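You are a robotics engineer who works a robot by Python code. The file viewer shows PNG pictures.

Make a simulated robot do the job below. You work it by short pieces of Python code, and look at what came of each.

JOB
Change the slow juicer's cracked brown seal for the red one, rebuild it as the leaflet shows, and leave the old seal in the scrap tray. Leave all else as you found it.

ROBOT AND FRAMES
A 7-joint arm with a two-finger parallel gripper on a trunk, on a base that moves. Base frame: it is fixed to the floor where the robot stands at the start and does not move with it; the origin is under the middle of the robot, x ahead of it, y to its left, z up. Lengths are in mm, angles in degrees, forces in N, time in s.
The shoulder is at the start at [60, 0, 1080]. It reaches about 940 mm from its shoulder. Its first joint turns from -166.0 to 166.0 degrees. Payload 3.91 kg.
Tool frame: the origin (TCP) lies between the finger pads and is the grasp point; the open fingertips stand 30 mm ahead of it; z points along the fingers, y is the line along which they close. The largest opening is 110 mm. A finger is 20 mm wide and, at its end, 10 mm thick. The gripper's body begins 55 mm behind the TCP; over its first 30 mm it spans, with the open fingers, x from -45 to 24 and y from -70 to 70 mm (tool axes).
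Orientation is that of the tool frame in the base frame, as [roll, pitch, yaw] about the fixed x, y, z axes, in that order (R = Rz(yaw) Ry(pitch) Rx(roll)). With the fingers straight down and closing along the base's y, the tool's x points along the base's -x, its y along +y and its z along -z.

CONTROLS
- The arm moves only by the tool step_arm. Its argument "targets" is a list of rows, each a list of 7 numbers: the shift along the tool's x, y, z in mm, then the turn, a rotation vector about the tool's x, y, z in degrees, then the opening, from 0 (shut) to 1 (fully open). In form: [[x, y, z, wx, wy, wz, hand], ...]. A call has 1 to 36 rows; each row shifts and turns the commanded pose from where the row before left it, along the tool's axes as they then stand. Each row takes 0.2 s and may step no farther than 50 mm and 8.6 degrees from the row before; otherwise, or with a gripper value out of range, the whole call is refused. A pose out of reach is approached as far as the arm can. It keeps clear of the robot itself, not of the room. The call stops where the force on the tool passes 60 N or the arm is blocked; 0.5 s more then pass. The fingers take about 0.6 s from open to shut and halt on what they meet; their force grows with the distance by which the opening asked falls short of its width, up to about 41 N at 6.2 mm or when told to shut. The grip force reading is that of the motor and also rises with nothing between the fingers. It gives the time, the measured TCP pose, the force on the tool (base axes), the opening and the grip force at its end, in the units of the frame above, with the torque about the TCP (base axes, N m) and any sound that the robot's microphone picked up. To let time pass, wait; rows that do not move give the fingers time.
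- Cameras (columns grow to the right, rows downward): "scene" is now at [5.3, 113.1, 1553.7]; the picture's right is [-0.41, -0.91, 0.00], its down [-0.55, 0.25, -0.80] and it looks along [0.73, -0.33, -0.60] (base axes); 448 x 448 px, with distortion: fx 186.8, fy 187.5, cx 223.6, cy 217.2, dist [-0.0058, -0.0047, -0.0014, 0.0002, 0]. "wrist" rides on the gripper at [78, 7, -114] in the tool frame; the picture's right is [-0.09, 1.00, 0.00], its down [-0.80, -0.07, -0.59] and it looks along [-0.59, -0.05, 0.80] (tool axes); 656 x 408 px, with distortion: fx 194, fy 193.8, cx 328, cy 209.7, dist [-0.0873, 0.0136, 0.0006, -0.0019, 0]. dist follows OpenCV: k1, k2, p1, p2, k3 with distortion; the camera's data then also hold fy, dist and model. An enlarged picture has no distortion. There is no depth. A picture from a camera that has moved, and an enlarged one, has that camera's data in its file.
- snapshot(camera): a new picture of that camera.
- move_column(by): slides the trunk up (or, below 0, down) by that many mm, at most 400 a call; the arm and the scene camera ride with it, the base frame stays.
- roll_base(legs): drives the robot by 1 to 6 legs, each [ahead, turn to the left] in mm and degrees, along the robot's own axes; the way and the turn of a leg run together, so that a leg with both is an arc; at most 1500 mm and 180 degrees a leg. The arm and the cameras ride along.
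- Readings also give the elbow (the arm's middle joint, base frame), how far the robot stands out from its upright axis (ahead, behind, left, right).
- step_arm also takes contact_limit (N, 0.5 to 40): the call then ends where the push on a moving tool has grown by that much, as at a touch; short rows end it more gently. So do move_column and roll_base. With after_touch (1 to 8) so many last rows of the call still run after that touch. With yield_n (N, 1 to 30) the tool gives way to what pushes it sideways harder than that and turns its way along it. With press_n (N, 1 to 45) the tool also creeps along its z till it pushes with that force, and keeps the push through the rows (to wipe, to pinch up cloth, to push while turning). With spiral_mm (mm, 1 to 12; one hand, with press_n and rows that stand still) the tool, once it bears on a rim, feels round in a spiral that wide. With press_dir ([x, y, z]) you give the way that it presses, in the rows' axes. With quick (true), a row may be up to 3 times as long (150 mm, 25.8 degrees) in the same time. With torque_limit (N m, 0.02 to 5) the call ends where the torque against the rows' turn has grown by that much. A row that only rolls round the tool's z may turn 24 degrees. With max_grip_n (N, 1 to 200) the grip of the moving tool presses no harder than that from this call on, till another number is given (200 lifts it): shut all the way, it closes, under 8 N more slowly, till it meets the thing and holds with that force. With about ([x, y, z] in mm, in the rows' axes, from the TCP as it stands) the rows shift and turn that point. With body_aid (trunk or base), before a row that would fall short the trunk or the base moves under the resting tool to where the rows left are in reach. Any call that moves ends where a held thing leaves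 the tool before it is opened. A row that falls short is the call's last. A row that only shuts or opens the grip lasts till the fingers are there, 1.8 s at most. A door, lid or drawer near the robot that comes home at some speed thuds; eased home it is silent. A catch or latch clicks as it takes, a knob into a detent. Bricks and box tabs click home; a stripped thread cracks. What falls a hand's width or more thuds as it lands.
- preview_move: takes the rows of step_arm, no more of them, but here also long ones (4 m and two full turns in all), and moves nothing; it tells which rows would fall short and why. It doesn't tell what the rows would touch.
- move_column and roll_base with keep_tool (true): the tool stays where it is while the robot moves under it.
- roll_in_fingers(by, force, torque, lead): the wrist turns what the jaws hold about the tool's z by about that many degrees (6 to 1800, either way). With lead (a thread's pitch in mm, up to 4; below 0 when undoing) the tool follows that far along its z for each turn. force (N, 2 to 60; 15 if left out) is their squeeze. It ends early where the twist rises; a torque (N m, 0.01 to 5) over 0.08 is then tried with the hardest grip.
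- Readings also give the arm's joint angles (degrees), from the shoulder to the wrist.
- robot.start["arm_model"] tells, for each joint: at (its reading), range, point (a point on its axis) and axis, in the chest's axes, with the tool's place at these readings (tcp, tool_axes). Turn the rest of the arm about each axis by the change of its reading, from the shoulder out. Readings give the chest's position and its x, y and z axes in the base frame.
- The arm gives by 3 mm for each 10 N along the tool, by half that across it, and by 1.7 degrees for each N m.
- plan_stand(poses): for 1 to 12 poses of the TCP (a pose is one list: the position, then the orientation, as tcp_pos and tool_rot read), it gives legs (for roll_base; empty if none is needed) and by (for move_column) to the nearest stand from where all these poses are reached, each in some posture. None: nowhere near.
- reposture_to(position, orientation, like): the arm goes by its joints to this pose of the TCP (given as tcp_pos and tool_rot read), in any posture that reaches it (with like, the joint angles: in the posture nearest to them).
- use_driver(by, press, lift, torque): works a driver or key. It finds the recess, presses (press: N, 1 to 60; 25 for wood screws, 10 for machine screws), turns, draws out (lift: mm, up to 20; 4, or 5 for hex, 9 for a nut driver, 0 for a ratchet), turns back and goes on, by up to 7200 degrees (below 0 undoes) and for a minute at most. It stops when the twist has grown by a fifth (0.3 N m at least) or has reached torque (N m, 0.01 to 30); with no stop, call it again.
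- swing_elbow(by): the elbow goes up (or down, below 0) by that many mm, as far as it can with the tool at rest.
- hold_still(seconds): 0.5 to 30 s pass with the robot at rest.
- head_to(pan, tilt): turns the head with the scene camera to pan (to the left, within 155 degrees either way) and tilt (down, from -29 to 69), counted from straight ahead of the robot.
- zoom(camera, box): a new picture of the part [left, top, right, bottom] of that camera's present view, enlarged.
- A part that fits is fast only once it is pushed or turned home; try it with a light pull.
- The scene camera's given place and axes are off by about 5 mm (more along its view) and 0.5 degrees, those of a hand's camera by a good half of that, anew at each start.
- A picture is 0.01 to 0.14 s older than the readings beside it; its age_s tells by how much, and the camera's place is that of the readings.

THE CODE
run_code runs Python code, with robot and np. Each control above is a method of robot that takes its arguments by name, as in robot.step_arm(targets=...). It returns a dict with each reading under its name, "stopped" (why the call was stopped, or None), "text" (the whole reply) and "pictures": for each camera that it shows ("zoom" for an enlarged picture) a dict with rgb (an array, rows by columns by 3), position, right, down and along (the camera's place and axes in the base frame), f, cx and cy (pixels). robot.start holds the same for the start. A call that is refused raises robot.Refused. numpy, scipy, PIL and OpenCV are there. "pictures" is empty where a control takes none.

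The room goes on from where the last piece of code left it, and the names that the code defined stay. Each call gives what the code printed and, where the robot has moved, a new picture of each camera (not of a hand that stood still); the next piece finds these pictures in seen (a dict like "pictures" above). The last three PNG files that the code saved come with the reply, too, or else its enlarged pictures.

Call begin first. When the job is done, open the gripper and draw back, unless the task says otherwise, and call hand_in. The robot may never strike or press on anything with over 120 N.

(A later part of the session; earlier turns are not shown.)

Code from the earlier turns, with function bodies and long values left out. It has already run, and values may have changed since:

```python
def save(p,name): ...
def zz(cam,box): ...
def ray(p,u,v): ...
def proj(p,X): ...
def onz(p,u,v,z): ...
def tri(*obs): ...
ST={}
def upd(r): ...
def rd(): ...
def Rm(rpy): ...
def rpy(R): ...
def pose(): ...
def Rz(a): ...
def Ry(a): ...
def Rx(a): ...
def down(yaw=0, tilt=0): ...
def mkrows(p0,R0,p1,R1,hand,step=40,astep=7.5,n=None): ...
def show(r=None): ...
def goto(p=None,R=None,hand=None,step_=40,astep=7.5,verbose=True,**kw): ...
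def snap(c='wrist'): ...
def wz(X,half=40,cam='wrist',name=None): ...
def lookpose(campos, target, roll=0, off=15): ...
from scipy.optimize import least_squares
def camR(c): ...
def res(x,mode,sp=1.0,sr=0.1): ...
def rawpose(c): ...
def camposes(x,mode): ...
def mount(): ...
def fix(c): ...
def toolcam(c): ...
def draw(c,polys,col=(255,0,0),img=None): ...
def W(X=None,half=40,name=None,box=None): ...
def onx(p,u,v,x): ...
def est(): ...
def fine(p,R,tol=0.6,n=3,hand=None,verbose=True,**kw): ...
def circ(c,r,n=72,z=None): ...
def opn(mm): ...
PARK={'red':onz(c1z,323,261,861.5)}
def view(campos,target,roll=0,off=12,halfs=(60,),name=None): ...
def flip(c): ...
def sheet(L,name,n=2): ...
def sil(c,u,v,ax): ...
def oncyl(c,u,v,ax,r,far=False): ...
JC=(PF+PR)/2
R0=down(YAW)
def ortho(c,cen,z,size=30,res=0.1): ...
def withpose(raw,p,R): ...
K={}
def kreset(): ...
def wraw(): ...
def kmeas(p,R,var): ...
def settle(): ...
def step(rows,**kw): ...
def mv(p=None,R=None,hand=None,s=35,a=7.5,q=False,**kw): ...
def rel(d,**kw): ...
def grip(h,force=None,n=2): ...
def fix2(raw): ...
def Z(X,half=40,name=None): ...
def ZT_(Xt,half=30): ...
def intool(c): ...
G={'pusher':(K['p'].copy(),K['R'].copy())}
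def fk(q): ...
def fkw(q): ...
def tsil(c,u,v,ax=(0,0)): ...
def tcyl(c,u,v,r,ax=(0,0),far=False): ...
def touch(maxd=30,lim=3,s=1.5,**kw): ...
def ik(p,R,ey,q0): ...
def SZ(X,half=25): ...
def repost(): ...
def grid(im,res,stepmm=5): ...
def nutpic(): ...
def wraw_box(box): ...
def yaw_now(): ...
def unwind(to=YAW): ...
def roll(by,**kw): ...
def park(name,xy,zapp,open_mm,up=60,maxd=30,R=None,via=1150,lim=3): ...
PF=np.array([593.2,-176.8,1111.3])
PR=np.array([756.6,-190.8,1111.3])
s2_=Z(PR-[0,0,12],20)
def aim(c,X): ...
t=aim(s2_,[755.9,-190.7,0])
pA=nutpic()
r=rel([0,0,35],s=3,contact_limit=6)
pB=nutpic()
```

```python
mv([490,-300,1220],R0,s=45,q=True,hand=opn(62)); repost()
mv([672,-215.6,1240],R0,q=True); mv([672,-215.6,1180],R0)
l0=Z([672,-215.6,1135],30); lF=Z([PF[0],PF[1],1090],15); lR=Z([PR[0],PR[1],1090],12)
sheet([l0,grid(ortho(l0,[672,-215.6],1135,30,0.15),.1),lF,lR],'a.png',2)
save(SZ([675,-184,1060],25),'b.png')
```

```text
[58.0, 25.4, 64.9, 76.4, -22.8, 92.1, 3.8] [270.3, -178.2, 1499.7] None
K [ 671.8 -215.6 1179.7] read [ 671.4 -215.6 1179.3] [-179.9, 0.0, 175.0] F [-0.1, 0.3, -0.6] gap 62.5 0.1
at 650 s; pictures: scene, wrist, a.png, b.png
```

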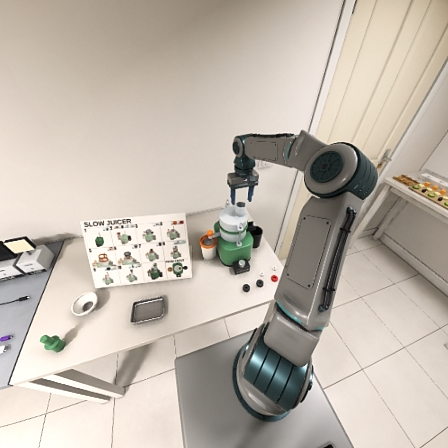

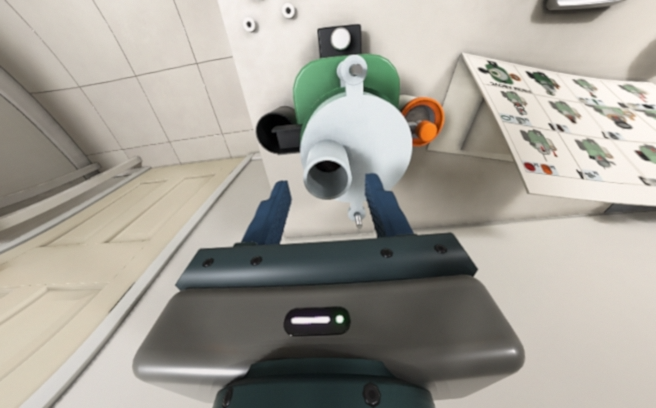

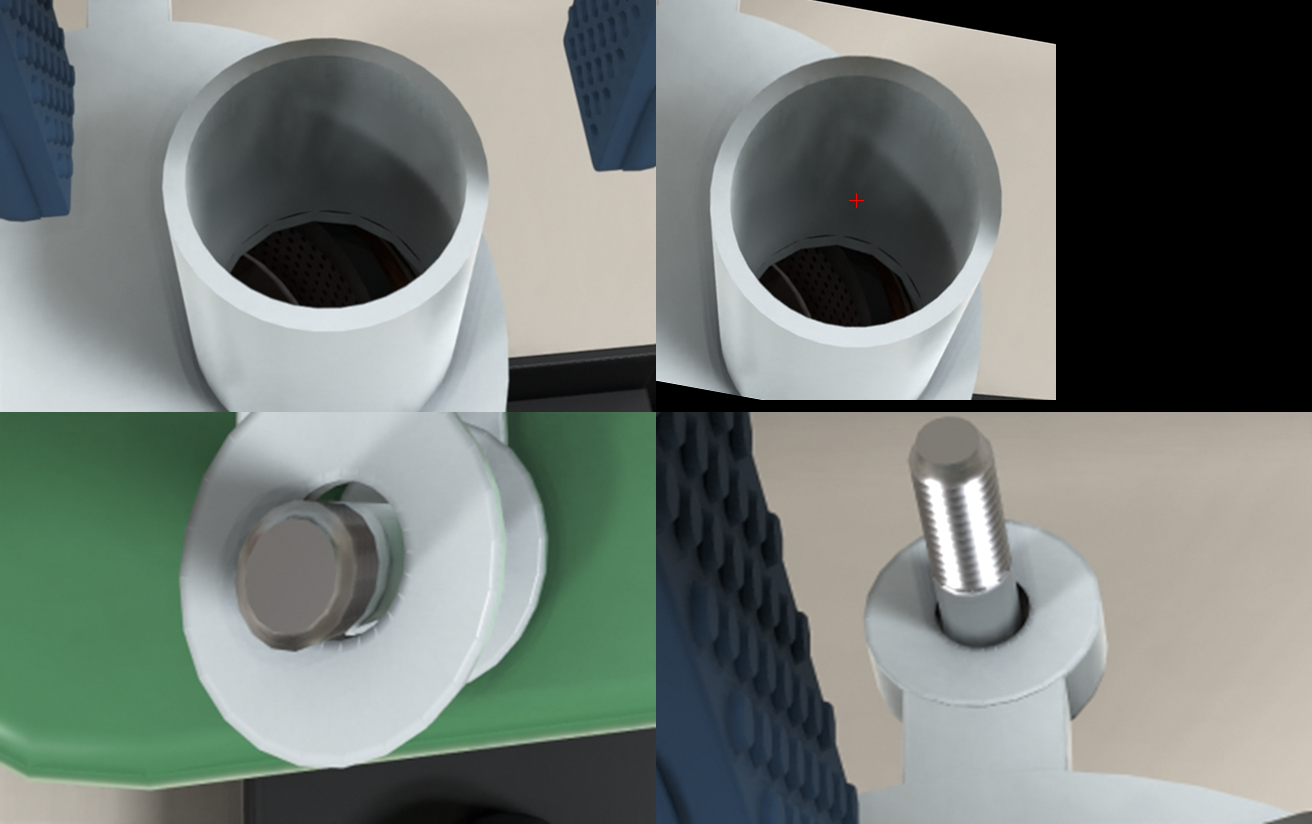

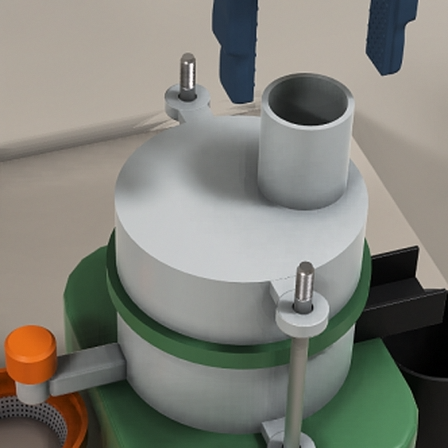

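```python
mv([671.8,-215.5,1123],R0,s=15,contact_limit=5)
grip(0,40)
G['lid']=(K['p'].copy(),K['R'].copy())
def wbox(box): return flip(fix2(wraw_box(box)))
lg0=wbox([320,45,400,95]); 
r=rel([0,0,12],s=2,contact_limit=12); print(ST['force'],ST['wrist_torque'])
lg1=wbox([320,45,400,95]); sheet([lg0,lg1],'a.png'); save(SZ([675,-184,1060],25),'b.png')
```

```text
K [ 672.1 -215.7 1123.2] read [ 672.8 -216.3 1123.8] [-179.9, 0.0, 175.0] F [-0.6, 0.1, 0.6] gap 62.5 0.1 
gap 43.4 gf 41.2 F [-0.7, 0.2, 0.3] T [0.05, -0.09, 0.01] 
K [ 672.3 -215.8 1135.1] read [ 673.1 -216.1 1134.2] [-179.9, 0.0, 175.0] F [0.0, -0.1, -2.0] gap 43.4 40.8 
[0.0, -0.1, -2.0] [-0.02, 0.04, -0.02]
at 656 s; pictures: scene, wrist, a.png, b.png
```

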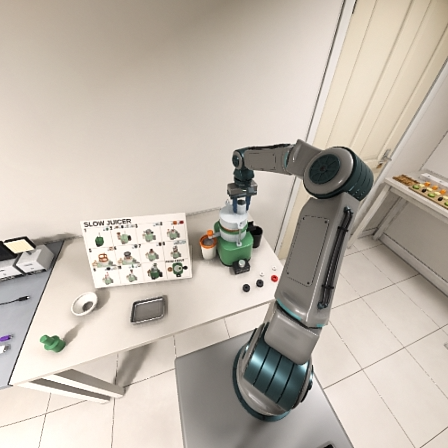

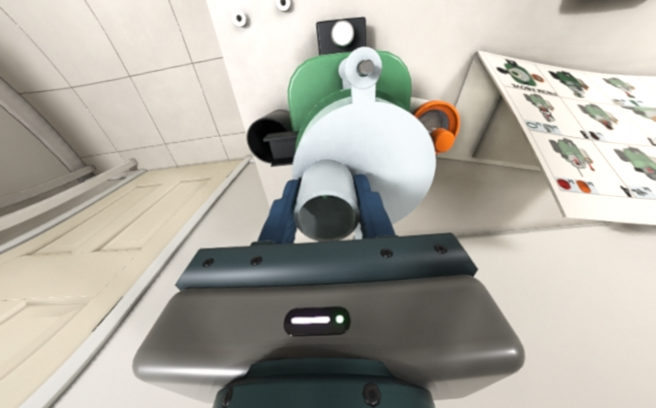

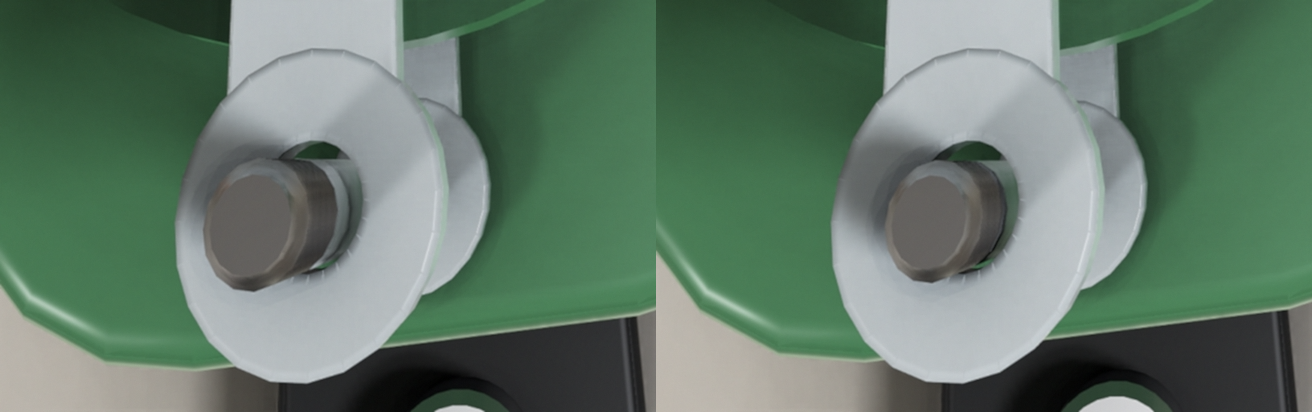

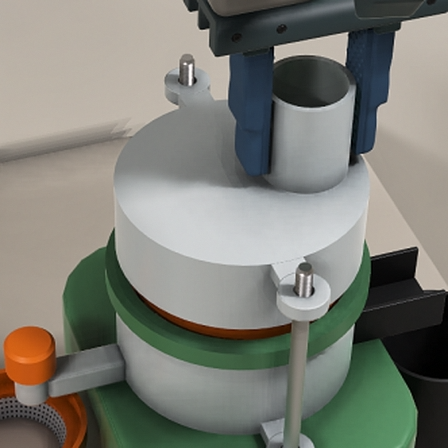

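```python
LREF=[]
for dz in(14,12):
    r=rel([0,0,dz],s=2,contact_limit=7)
    LREF.append((K['p'].copy(),wbox([320,45,400,95]),SZ(PR,8),SZ(PF,8)))
    if r['stopped']: break
if not r['stopped']:
    r=rel([0,0,70],s=10,contact_limit=7)
sheet([x for L in LREF for x in L[1:]],'a.png',3); save(SZ([675,-184,1090],30),'b.png')
```

```text
K [ 672.4 -215.8 1148.9] read [ 672.4 -216.2 1148.3] [-179.9, 0.0, 175.0] F [-0.2, 0.9, -1.5] gap 43.4 41.2 
K [ 672.4 -215.9 1160.8] read [ 672.6 -216.1 1160.2] [-179.9, 0.0, 175.0] F [0.5, -0.1, -0.5] gap 43.4 40.9 
K [ 672.4 -216.  1230.8] read [ 672.6 -216.6 1230.7] [-179.9, 0.0, 175.0] F [-0.2, 0.4, -1.3] gap 43.4 40.9
at 664 s; pictures: scene, wrist, a.png, b.png
```

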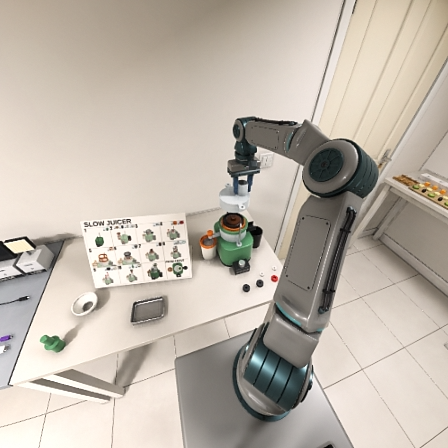

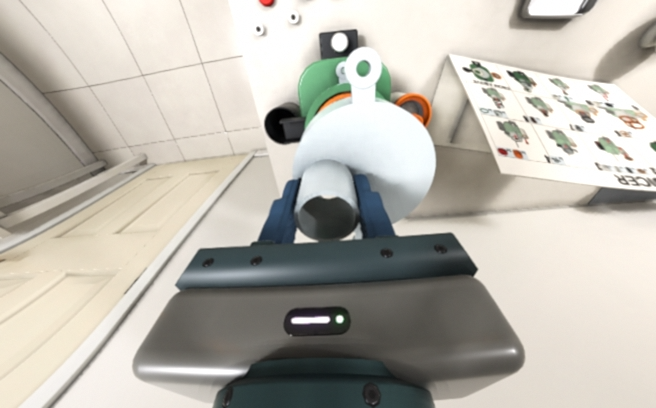

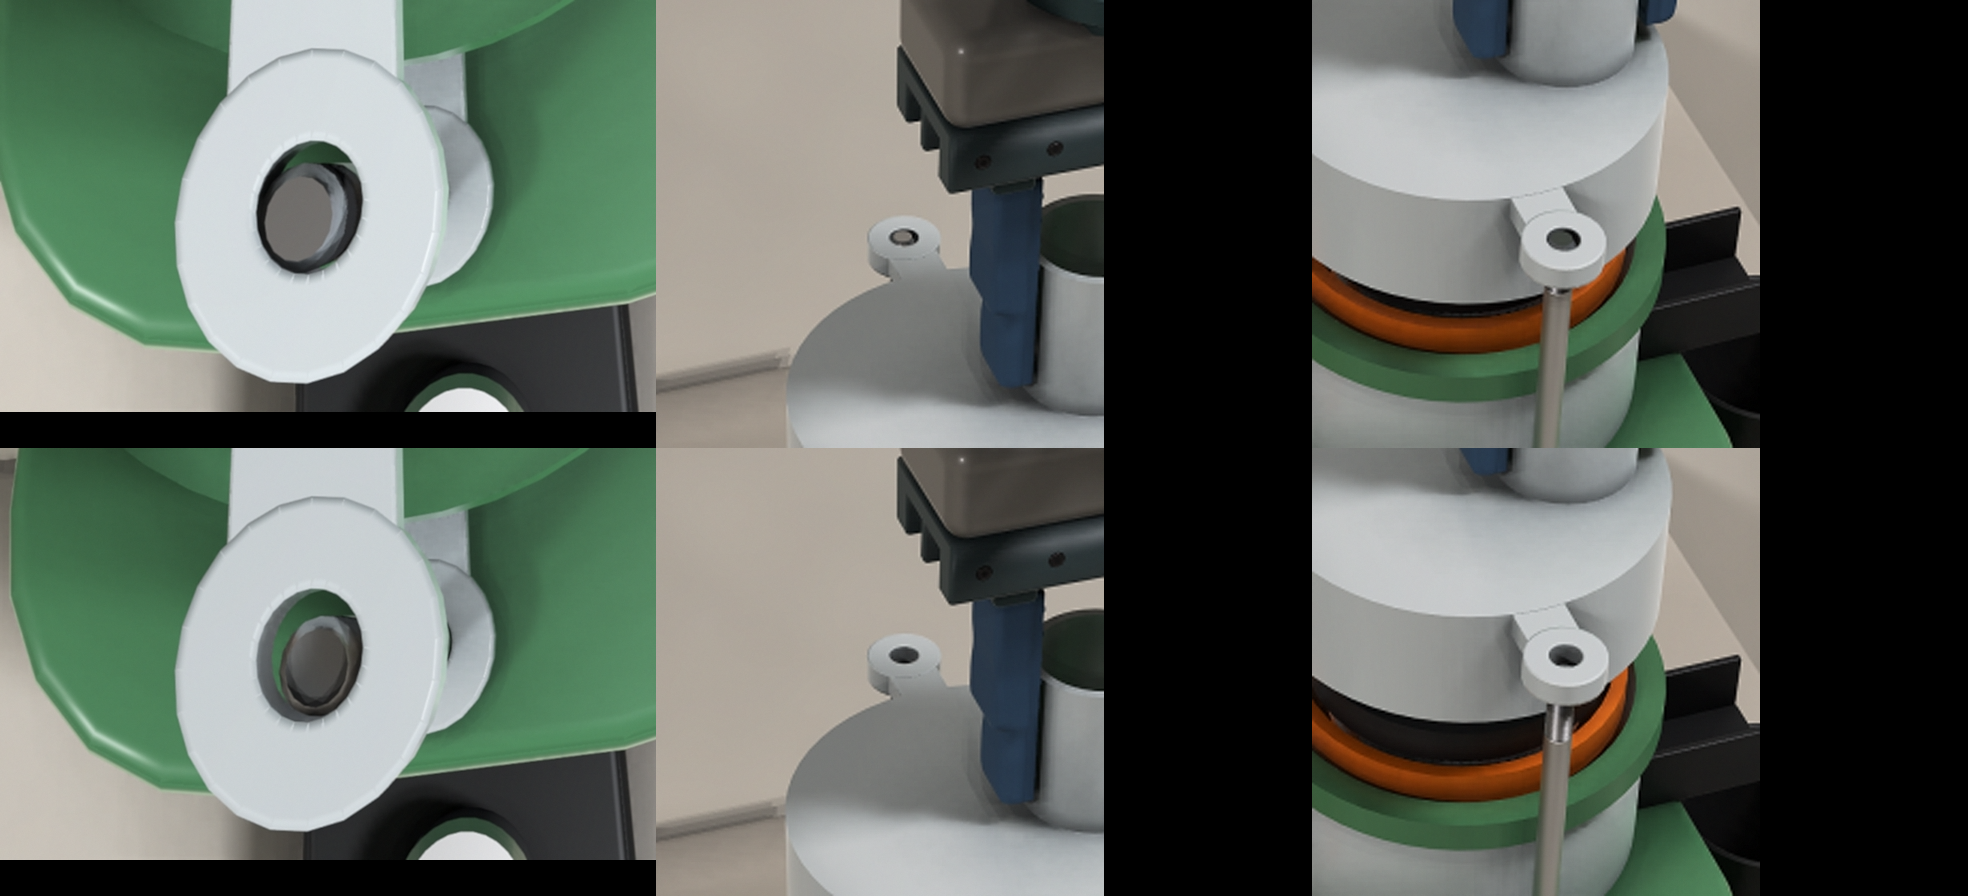

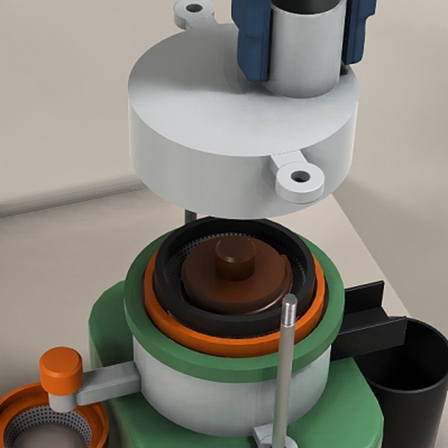

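```python
mv([672,-216,1260],R0,q=True); mv([610,100,1260],R0,s=40,q=True); print(ST['joint angles'],ST['elbow'])
mv([530,360,1150],R0,s=40,q=True); print(ST['joint angles'],ST['elbow'])
mv([511,378,1000],R0,s=30); save(flip(fix2(wraw())),'a.png')
```

```text
[26.8, 24.4, 65.9, 92.0, -22.8, 78.6, 42.1] [325.8, -97.1, 1501.6]
[-15.9, 38.7, 54.9, 88.6, -33.0, 70.3, 76.7] [402.7, 38.8, 1443.1]
K [ 510.5  378.6 1000.9] read [ 510.1  379.3 1001.7] [-179.8, 0.0, 175.0] F [0.2, 1.0, -2.2] gap 43.4 40.9
at 673 s; pictures: scene, wrist, a.png
```

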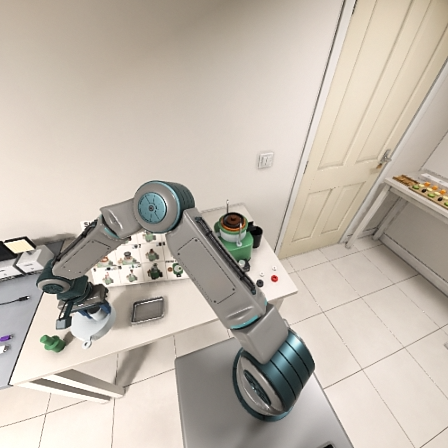

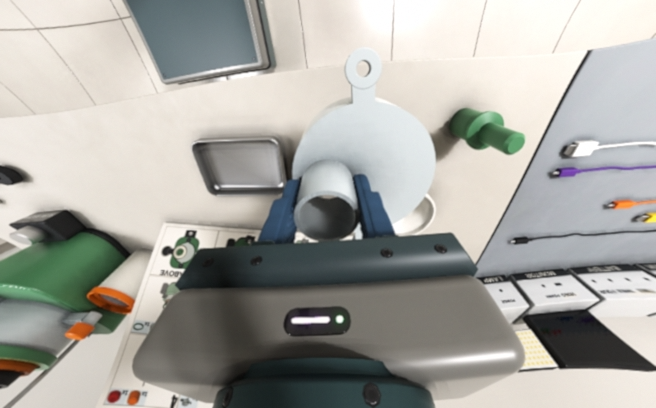

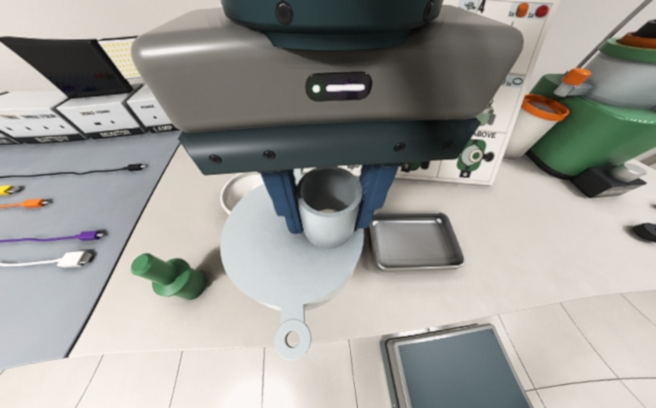

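```python
r=mv([510,380,948],R0,contact_limit=4)
if not r['stopped']:
    r=touch(35)
    print(ST['joint angles'],ST['elbow'])
    save(SZ([510,400,880],35),'a.png')
```

```text
K [510.1 380.3 948.4] read [510.2 380.9 949. ] [-179.8, 0.0, 175.0] F [-0.2, -0.4, -1.7] gap 43.4 41.2 
  >> stopped in row 15 the force on the tool changed by as much as was asked; the commanded pose now lies on the row's line, as far along as the tool got
touch K [510.1 380.4 928.4] read [510.2 380.6 928.5] F [-0.6, -0.7, -2.0] T [-0.04, 0.0, 0.0] gap 43.4
[-26.4, 55.9, 41.7, 95.7, -48.0, 48.0, 89.9] [456.5, 108.5, 1350.1]
at 680 s; pictures: scene, wrist, a.png
```

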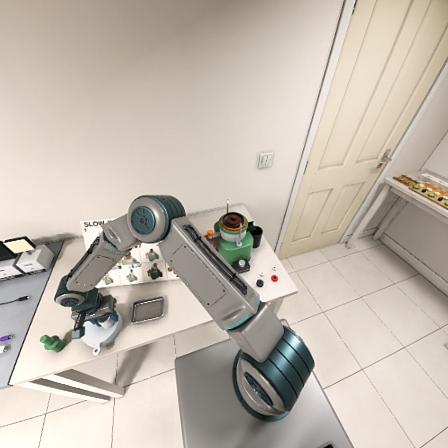

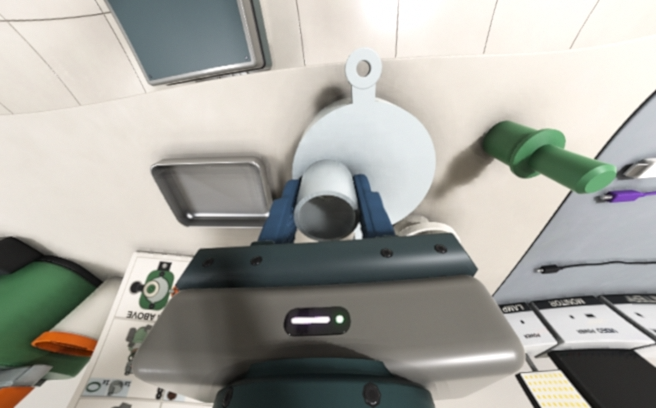

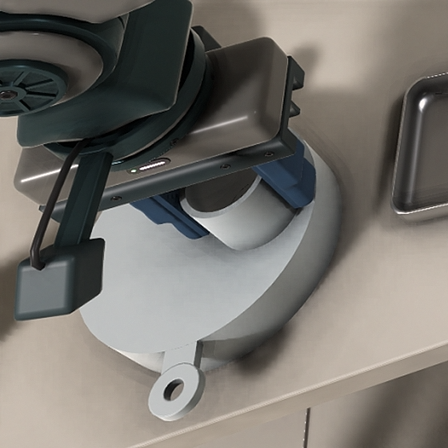

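```python
rel([0,0,-0.4],q=True)
PARK['lid']=(K['p'].copy(),K['R'].copy())
grip(opn(64)); lp=wbox([320,45,400,95]); rel([0,0,70],s=15,q=True)
mv([530,360,1160],R0,s=40,q=True); mv([610,100,1260],R0,s=45,q=True); mv([JC[0],JC[1],1240],R0,s=45,hand=1)
print(ST['joint angles'],ST['elbow'])
mv([JC[0],JC[1],1170],R0)
b0=Z([JC[0],JC[1],1060],45); b0s=SZ([JC[0],JC[1],1050],18)
sheet([lp,b0],'a.png'); save(b0s,'b.png')
```

```text
gap 63.8 gf 0.1 F [0.0, 0.6, 0.3] T [-0.01, 0.02, 0.0] 
K [ 675.  -184.  1239.2] read [ 675.  -184.2 1238.8] [-180.0, 0.0, 175.2] F [0.5, 0.7, 0.3] gap 110.1 0.0 
[47.9, 33.8, 58.1, 80.7, -28.6, 81.0, 10.3] [324.6, -198.5, 1467.2]
K [ 674.7 -184.3 1170.1] read [ 674.4 -185.3 1170.2] [-180.0, 0.0, 175.2] F [0.0, 0.6, 0.4] gap 110.1 0.1
at 693 s; pictures: scene, wrist, a.png, b.png
```

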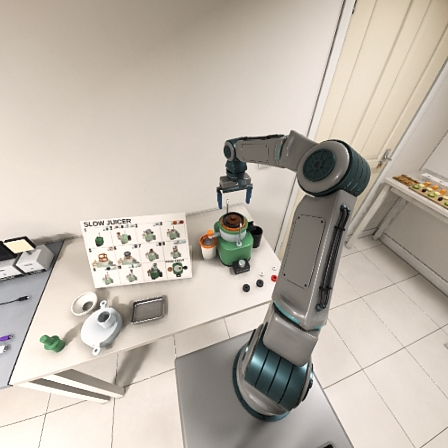

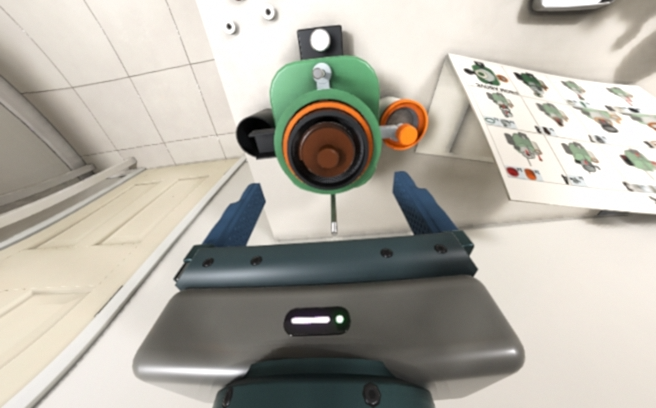

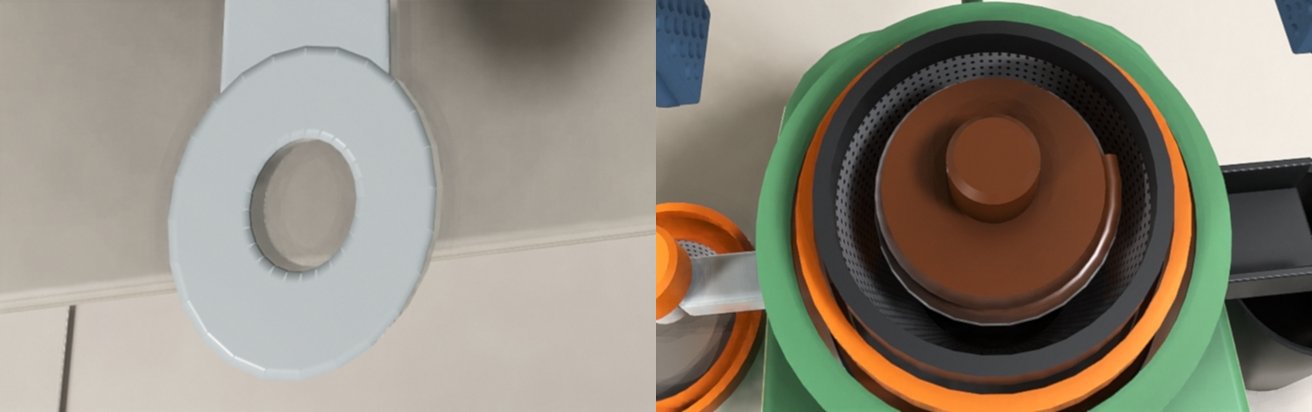

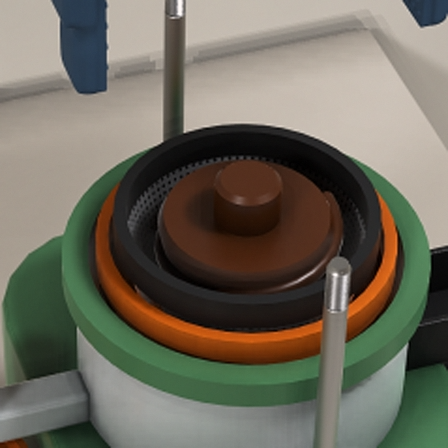

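```python
JC=np.array([(PF[0]+756.3)/2,(PF[1]-190.7)/2,1111.3]); print(JC)
mv([JC[0],JC[1],1220],R0,q=True)
p,R=lookpose([620,20,1220],[JC[0],JC[1],1050],0,12); print(p)
mv([650,-100,1240],down(-40,20),q=True); mv(p,R)
b1=Z([JC[0],JC[1],1045],42); b1b=Z([JC[0],JC[1],1060],22)
sheet([b1,b1b],'a.png',1)
```

```text
[ 674.8 -183.8 1111.3]
[ 647.6 -109.7 1180.8]
K [ 647.7 -109.8 1180.9] read [ 648.  -109.9 1181.1] [-180.0, 39.0, 105.2] F [0.2, -0.2, 0.0] gap 110.1 0.0
at 698 s; pictures: scene, wrist, a.png
```

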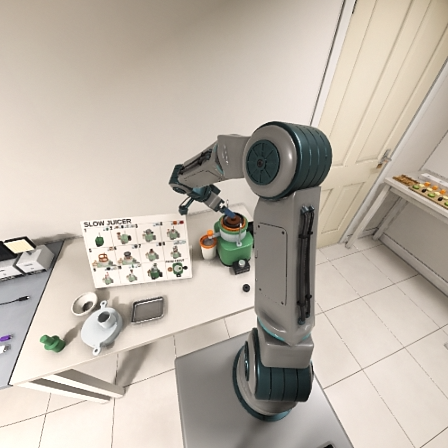

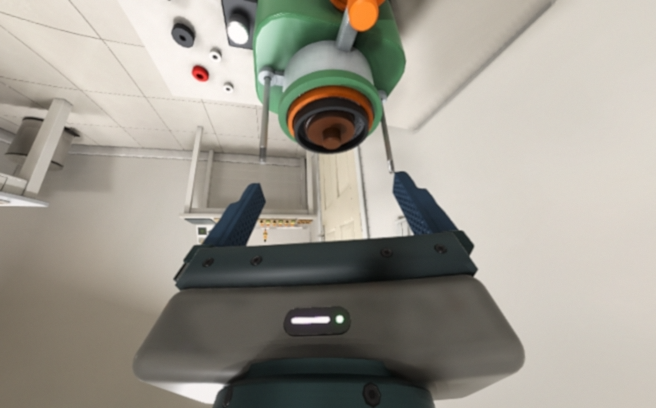

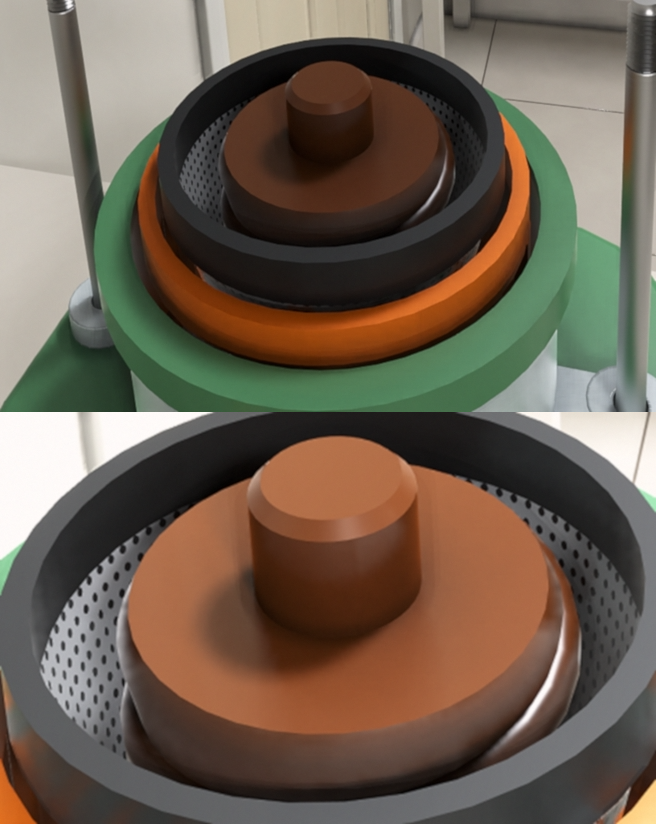

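```python
def fitc(obs,x0,fixed={}):
    """obs: list of (cam,[(u,v)..]); x=(cx,cy,z,r)"""
    free=[i for i in range(4) if i not in fixed]
    def full(y):
        x=np.array(x0,float); x[free]=y
        for k,v in fixed.items(): x[k]=v
        return x
    def f(y):
        x=full(y); return [np.linalg.norm(onz(c,u,v,x[2])[:2]-x[:2])-x[3] for c,P in obs for u,v in P]
    s=least_squares(f,np.array(x0,float)[free]); x=full(s.x); print('circle',x.round(2).tolist(),'res %.2f'%np.abs(s.fun).max()); return x
def sh(P,du=0,dv=0): return [(u-du,v-dv) for u,v in P]
kn=fitc([(b0,sh([(953,157),(994,118),(1036,157),(994,197)],656)),(b1b,sh([(260,483),(333,436),(405,474),(335,519)],0,412))],[*JC[:2],1075,10])
at=fitc([(b0,sh([(879,192),(994,77),(1106,190),(994,307)],656)),(b1b,sh([(129,603),(547,590),(340,733)],0,412))],[*JC[:2],1060,30])
st=fitc([(b0,sh([(813,196),(994,21),(1174,195),(994,376)],656)),(b1,[(158,155),(331,38),(505,145),(335,263)])],[*JC[:2],1060,46])
si=fitc([(b0,sh([(830,196),(994,34),(1157,195),(994,355)],656)),(b1,[(173,152),(331,45),(491,142),(335,246)])],[*JC[:2],1060,42])
cg=fitc([(b0,sh([(796,225),(1192,222),(994,411)],656)),(b1,[(138,205),(529,190),(335,329)])],[*JC[:2],1050,53])
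rg=fitc([(b0,sh([(756,240),(994,2),(1231,235)],656)),(b1,[(95,245),(577,228),(335,397)])],[*JC[:2],1044,66])
ri=fitc([(b1,[(129,237),(541,220),(335,368)])],[*JC[:2],1044,56],{0:rg[0],1:rg[1],2:rg[2]})
print('band',oncyl(b1,335,304,st[:2],st[3]),'knob base',oncyl(b1b,338,638-412,kn[:2],11.5),sil(b1b,247,495-412,kn[:2]),sil(b1b,419,488-412,kn[:2]))
print('thread',sil(b0,1118-656,170,kn[:2]))
```

```text
circle [674.24, -184.65, 1077.12, 10.29] res 0.28
circle [673.87, -184.05, 1060.97, 30.42] res 1.04
circle [674.53, -184.54, 1061.73, 47.97] res 0.54
circle [674.4, -184.5, 1061.99, 43.54] res 1.05
circle [674.63, -184.68, 1049.9, 54.39] res 0.98
circle [673.66, -184.33, 1045.17, 66.42] res 0.24
circle [673.66, -184.33, 1045.17, 58.27] res 1.23
band 1050.2 knob base 1059.5 (12.0, 1075.7) (12.3, 1074.4)
thread (29.9, 1098.0)
at 698 s; pictures: none, as the robot has not moved
```

```python
mv([650,-100,1240],down(-40,20),q=True); mv([674.3,-184.4,1220],R0,q=True,hand=opn(42)); mv([674.3,-184.4,1160],R0,q=True); mv([674.3,-184.4,1125],R0)
c=Z([674.3,-184.4,1077],25); save(grid(ortho(c,[674.3,-184.4],1077,20,0.1),.1),'a.png'); ca=c; print(ST['joint angles'])
```

```text
K [ 674.1 -184.2 1124.8] read [ 673.3 -183.6 1124.3] [179.7, -0.2, 175.1] F [0.2, -0.6, 0.1] gap 41.5 0.0 
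[47.0, 38.9, 53.5, 92.2, -33.2, 66.4, 14.5]
at 705 s; pictures: scene, wrist, a.png
```

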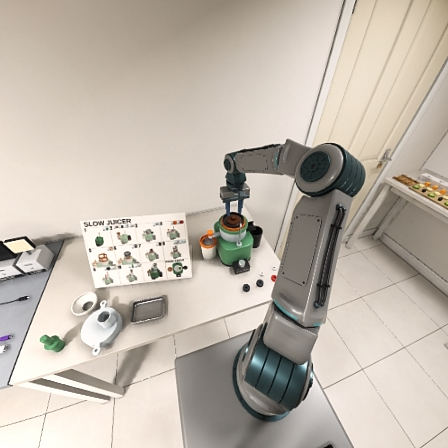

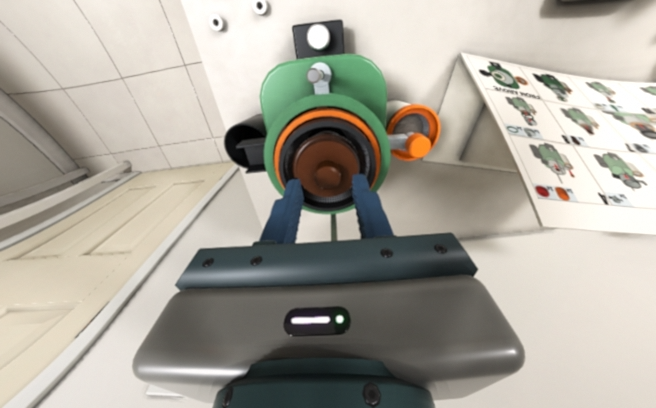

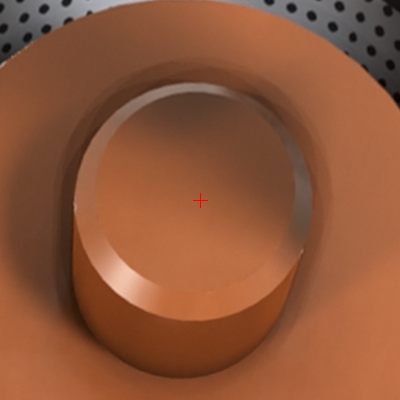

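```python
t=aim(ca,[675.0,-183.9,0]); print(t)
mv([t[0]-0.2,t[1],1093],R0,s=10,contact_limit=4)
grip(0,35)
G['auger']=(K['p'].copy(),K['R'].copy())
AB=[268,140,388,215]
ag0=wbox(AB)
r=rel([0,0,12],s=2,contact_limit=12); print(ST['force'],ST['wrist_torque'])
sheet([ag0,wbox(AB),SZ([JC[0],JC[1],1060],18)],'a.png',3)
```

```text
[ 675.3 -184.1    0.2]
K [ 674.8 -184.2 1092.8] read [ 673.5 -184.4 1092.1] [179.7, -0.2, 175.1] F [-0.7, 0.5, 0.5] gap 41.5 0.1 
gap 23.0 gf 31.8 F [-0.1, -0.2, -0.9] T [-0.01, 0.05, 0.0] 
K [ 674.7 -184.3 1104.5] read [ 675.4 -184.6 1104.1] [179.7, -0.2, 175.1] F [1.0, 0.4, -1.2] gap 23.0 32.1 
[1.0, 0.4, -1.2] [0.04, 0.0, -0.03]
at 712 s; pictures: scene, wrist, a.png
```

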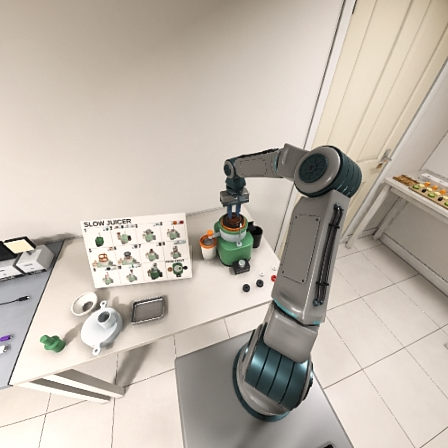

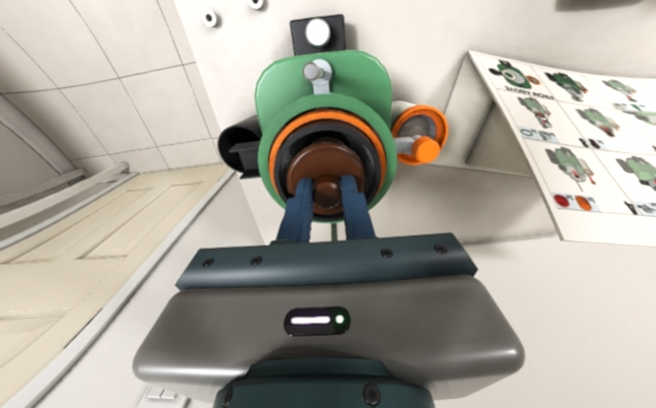

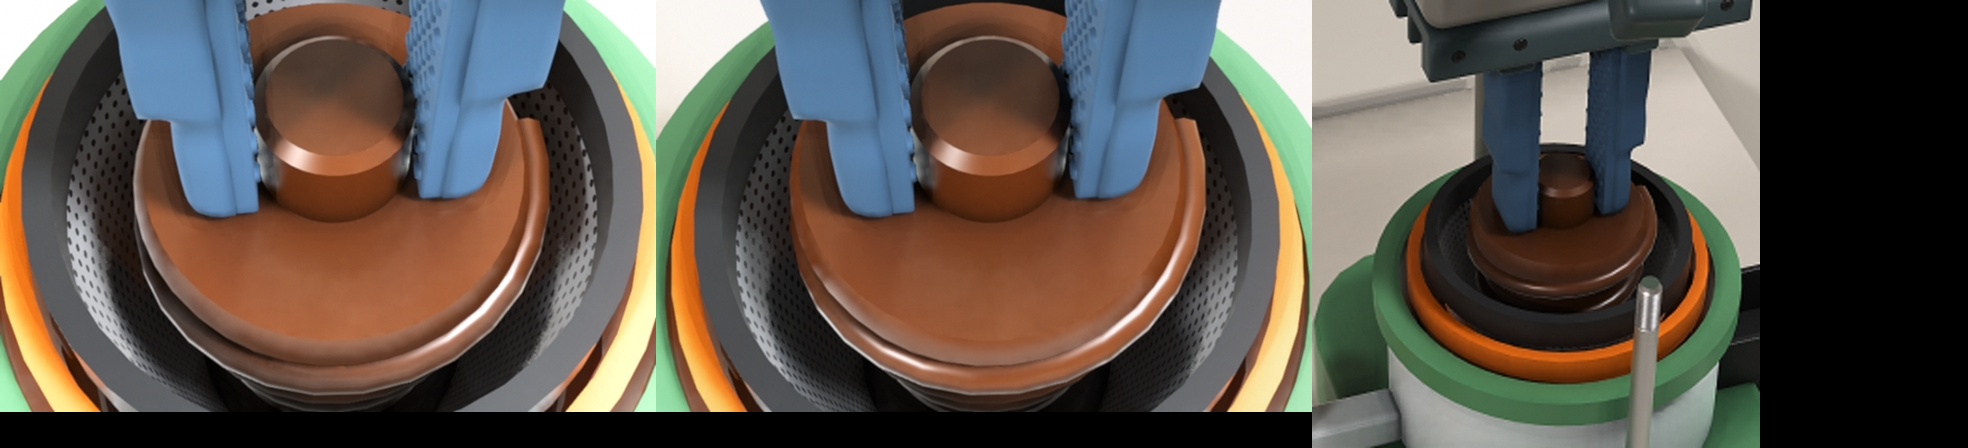

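```python
r=rel([0,0,50],s=5,contact_limit=6)
if not r['stopped']: r=rel([0,0,85],s=20)
au=ZT_([0,0,80],45); 
sheet([au,SZ([JC[0],JC[1],1120],30)],'a.png',2)
```

```text
K [ 675.2 -184.3 1154.7] read [ 677.1 -184.6 1155.6] [179.7, -0.2, 175.1] F [-0.7, -0.5, -1.2] gap 23.0 31.9 
K [ 675.2 -184.3 1239.6] read [ 675.2 -184.5 1239.2] [179.7, -0.2, 175.1] F [-0.1, 0.2, -1.7] gap 23.0 32.3
at 717 s; pictures: scene, wrist, a.png
```

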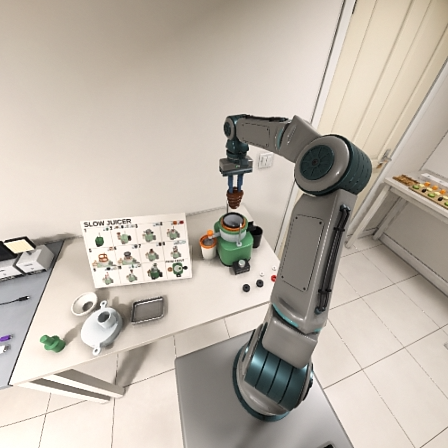

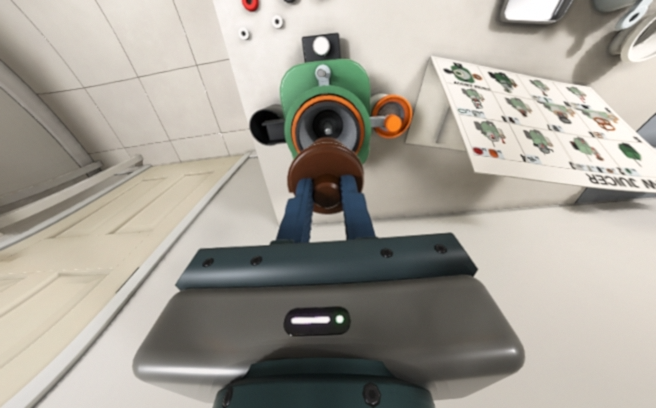

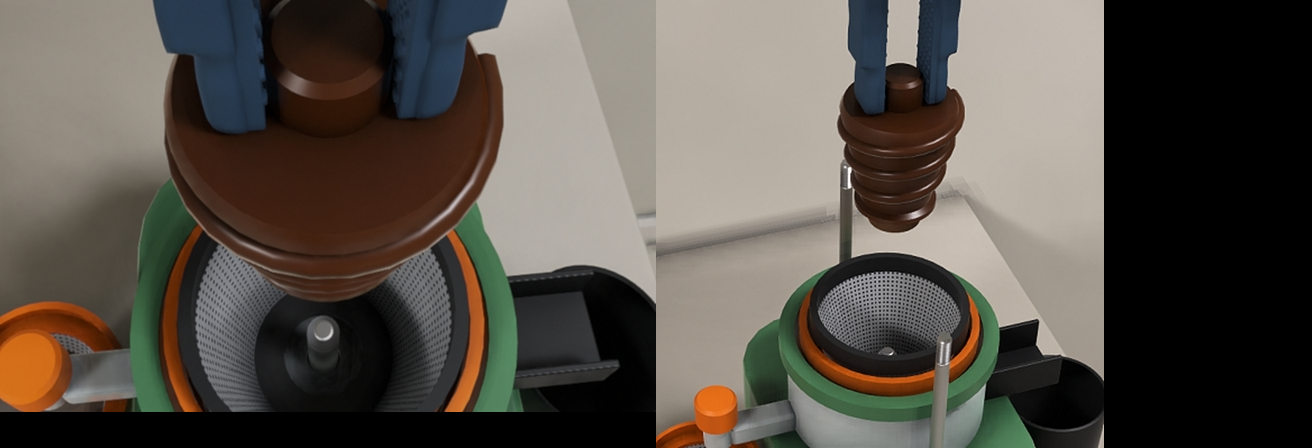

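```python
mv([600,-60,1250],R0,s=40,q=True); mv([545,-20,1150],R0,s=40,q=True); mv([545,-20,1020],R0,s=30,q=True); r=mv([545,-20,975],R0,contact_limit=4)
if not r['stopped']: r=touch(40)
print(ST['joint angles'],ST['elbow'])
sheet([wbox(AB),SZ([545,-20,890],22)],'a.png',2)
```

```text
K [545.4 -20.1 974.9] read [546.5 -20.5 974.8] [179.9, -0.1, 175.0] F [-0.1, -0.2, -2.1] gap 23.0 31.7 
  >> stopped in row 14 the force on the tool changed by as much as was asked; the commanded pose now lies on the row's line, as far along as the tool got
touch K [545.8 -20.  958.9] read [546.8 -19.8 958.9] F [0.8, 0.1, -2.8] T [0.01, -0.03, -0.02] gap 23.0
[26.0, 36.1, 39.3, 128.4, -46.8, 30.7, 50.2] [386.6, -142.0, 1453.9]
at 729 s; pictures: scene, wrist, a.png
```

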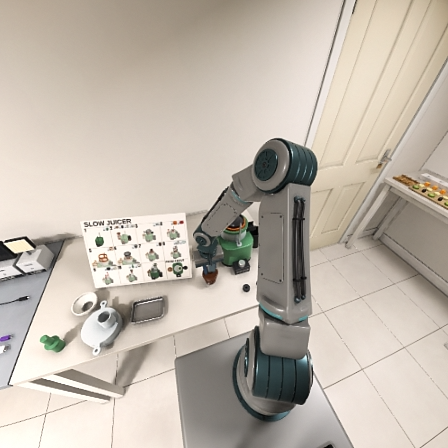

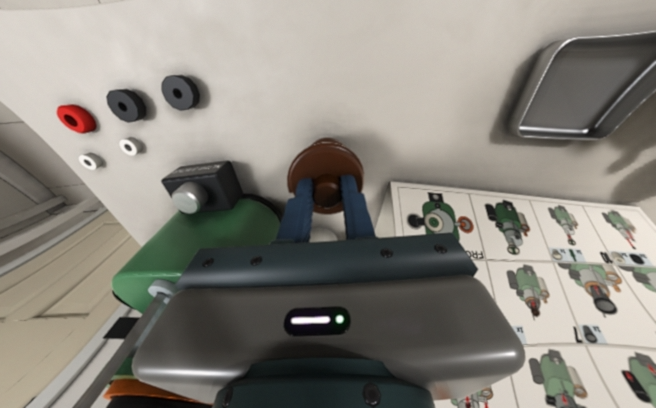

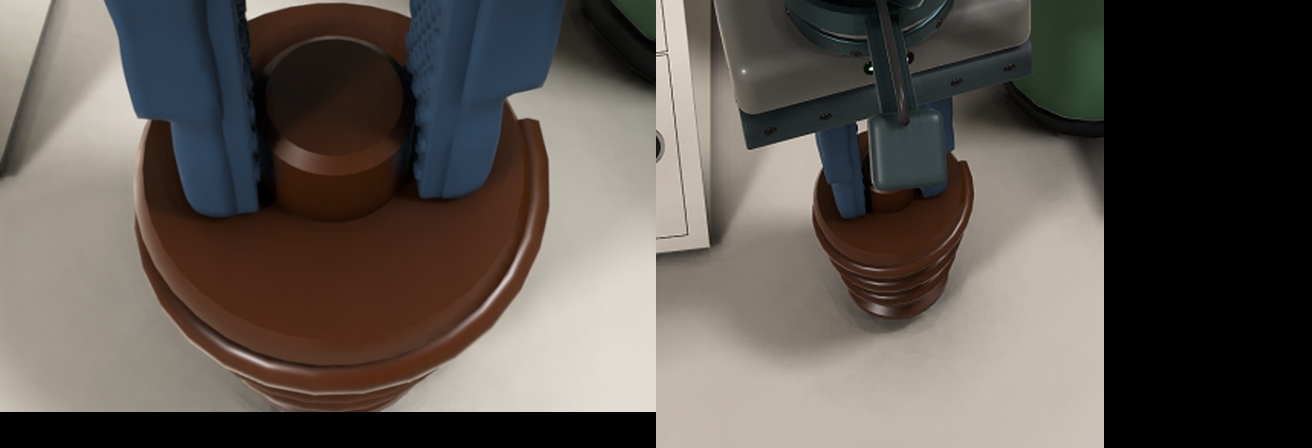

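```python
def mf(sec=1.0):
    r=upd(robot.hold_still(seconds=sec)); return np.array(r.get('mean force',r['force']))
print(mf())
for i in range(4):
    rel([0,0,-0.4],q=True); f=mf(); print(K['p'],f)
    if f[2]>-0.3: break
PARK['auger']=(K['p'].copy(),K['R'].copy())
grip(opn(28)); a1=wbox(AB); mf(1.5); grip(opn(42)); a2=wbox(AB)
sheet([a1,a2],'a.png')
```

```text
[-0.1 -0.1 -2. ]
[546.  -20.  958.5] [-0.2 -0.2 -1. ]
[546.1 -19.9 958.1] [0.7 1.5 0.5]
gap 28.0 gf 0.0 F [0.9, 0.6, 1.2] T [-0.02, 0.02, -0.02] 
gap 41.9 gf 0.0 F [-0.7, 0.4, 0.4] T [-0.01, -0.02, 0.03]
at 738 s; pictures: scene, wrist, a.png
```

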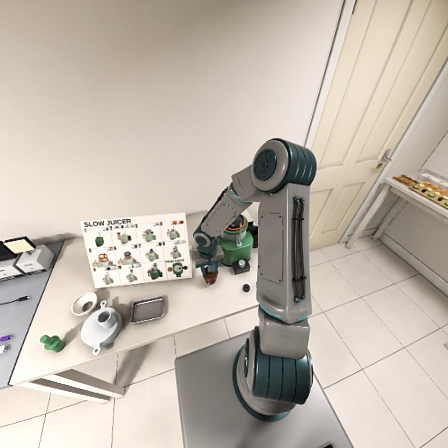

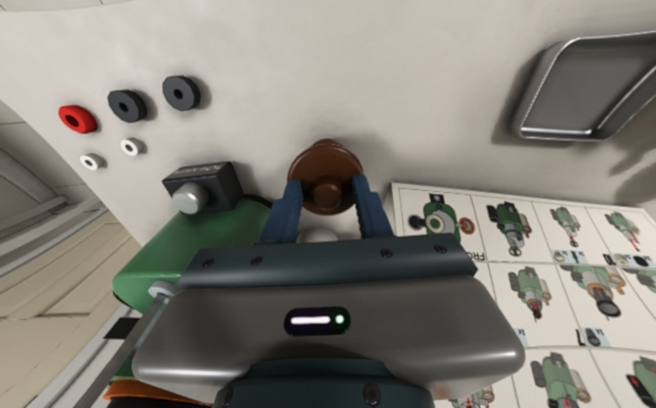

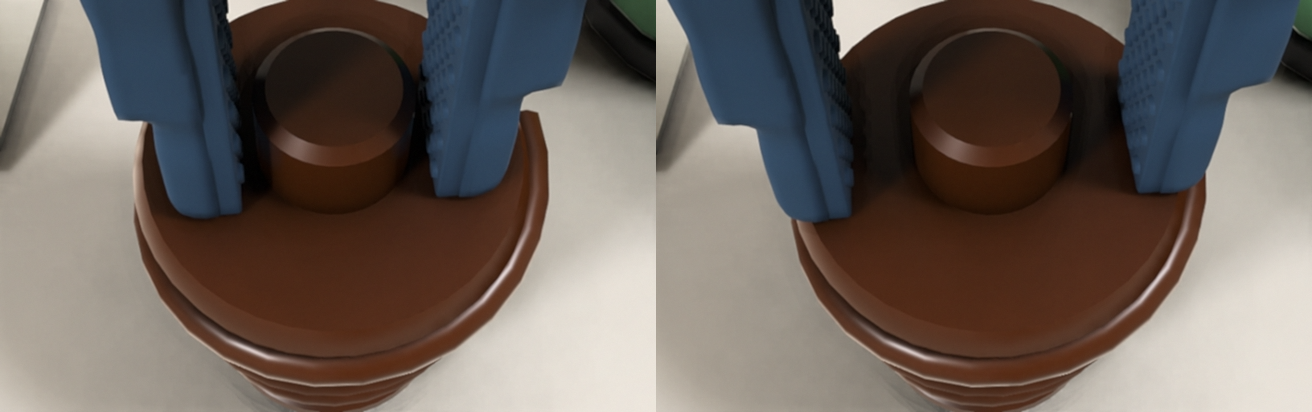

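```python
rel([0,0,50],s=10,q=True); mv([550,-30,1200],R0,s=40,q=True,hand=1); mv([JC[0],JC[1],1220],R0,s=40,q=True); mv([JC[0]+45,JC[1]-4,1190],R0)
st0=Z([JC[0],JC[1],1010],35); st0b=Z([JC[0],JC[1],990],14)
mv([JC[0],JC[1],1150],R0); st1=Z([JC[0],JC[1],1055],45)
sheet([st0,st0b,st1,grid(ortho(st1,JC,1062,60,0.3),.3)],'a.png'); print(ST['joint angles'])
```

```text
K [ 719.3 -187.5 1190.2] read [ 718.6 -187.2 1190.5] [-179.6, 0.0, 175.0] F [0.3, 0.2, 0.4] gap 110.1 0.0 
K [ 674.8 -183.4 1149.9] read [ 674.9 -182.6 1149.5] [-179.7, 0.0, 175.0] F [-0.6, -0.1, -0.5] gap 110.1 0.2 
[46.0, 36.7, 52.7, 90.2, -31.0, 68.6, 13.0]
at 746 s; pictures: scene, wrist, a.png
```

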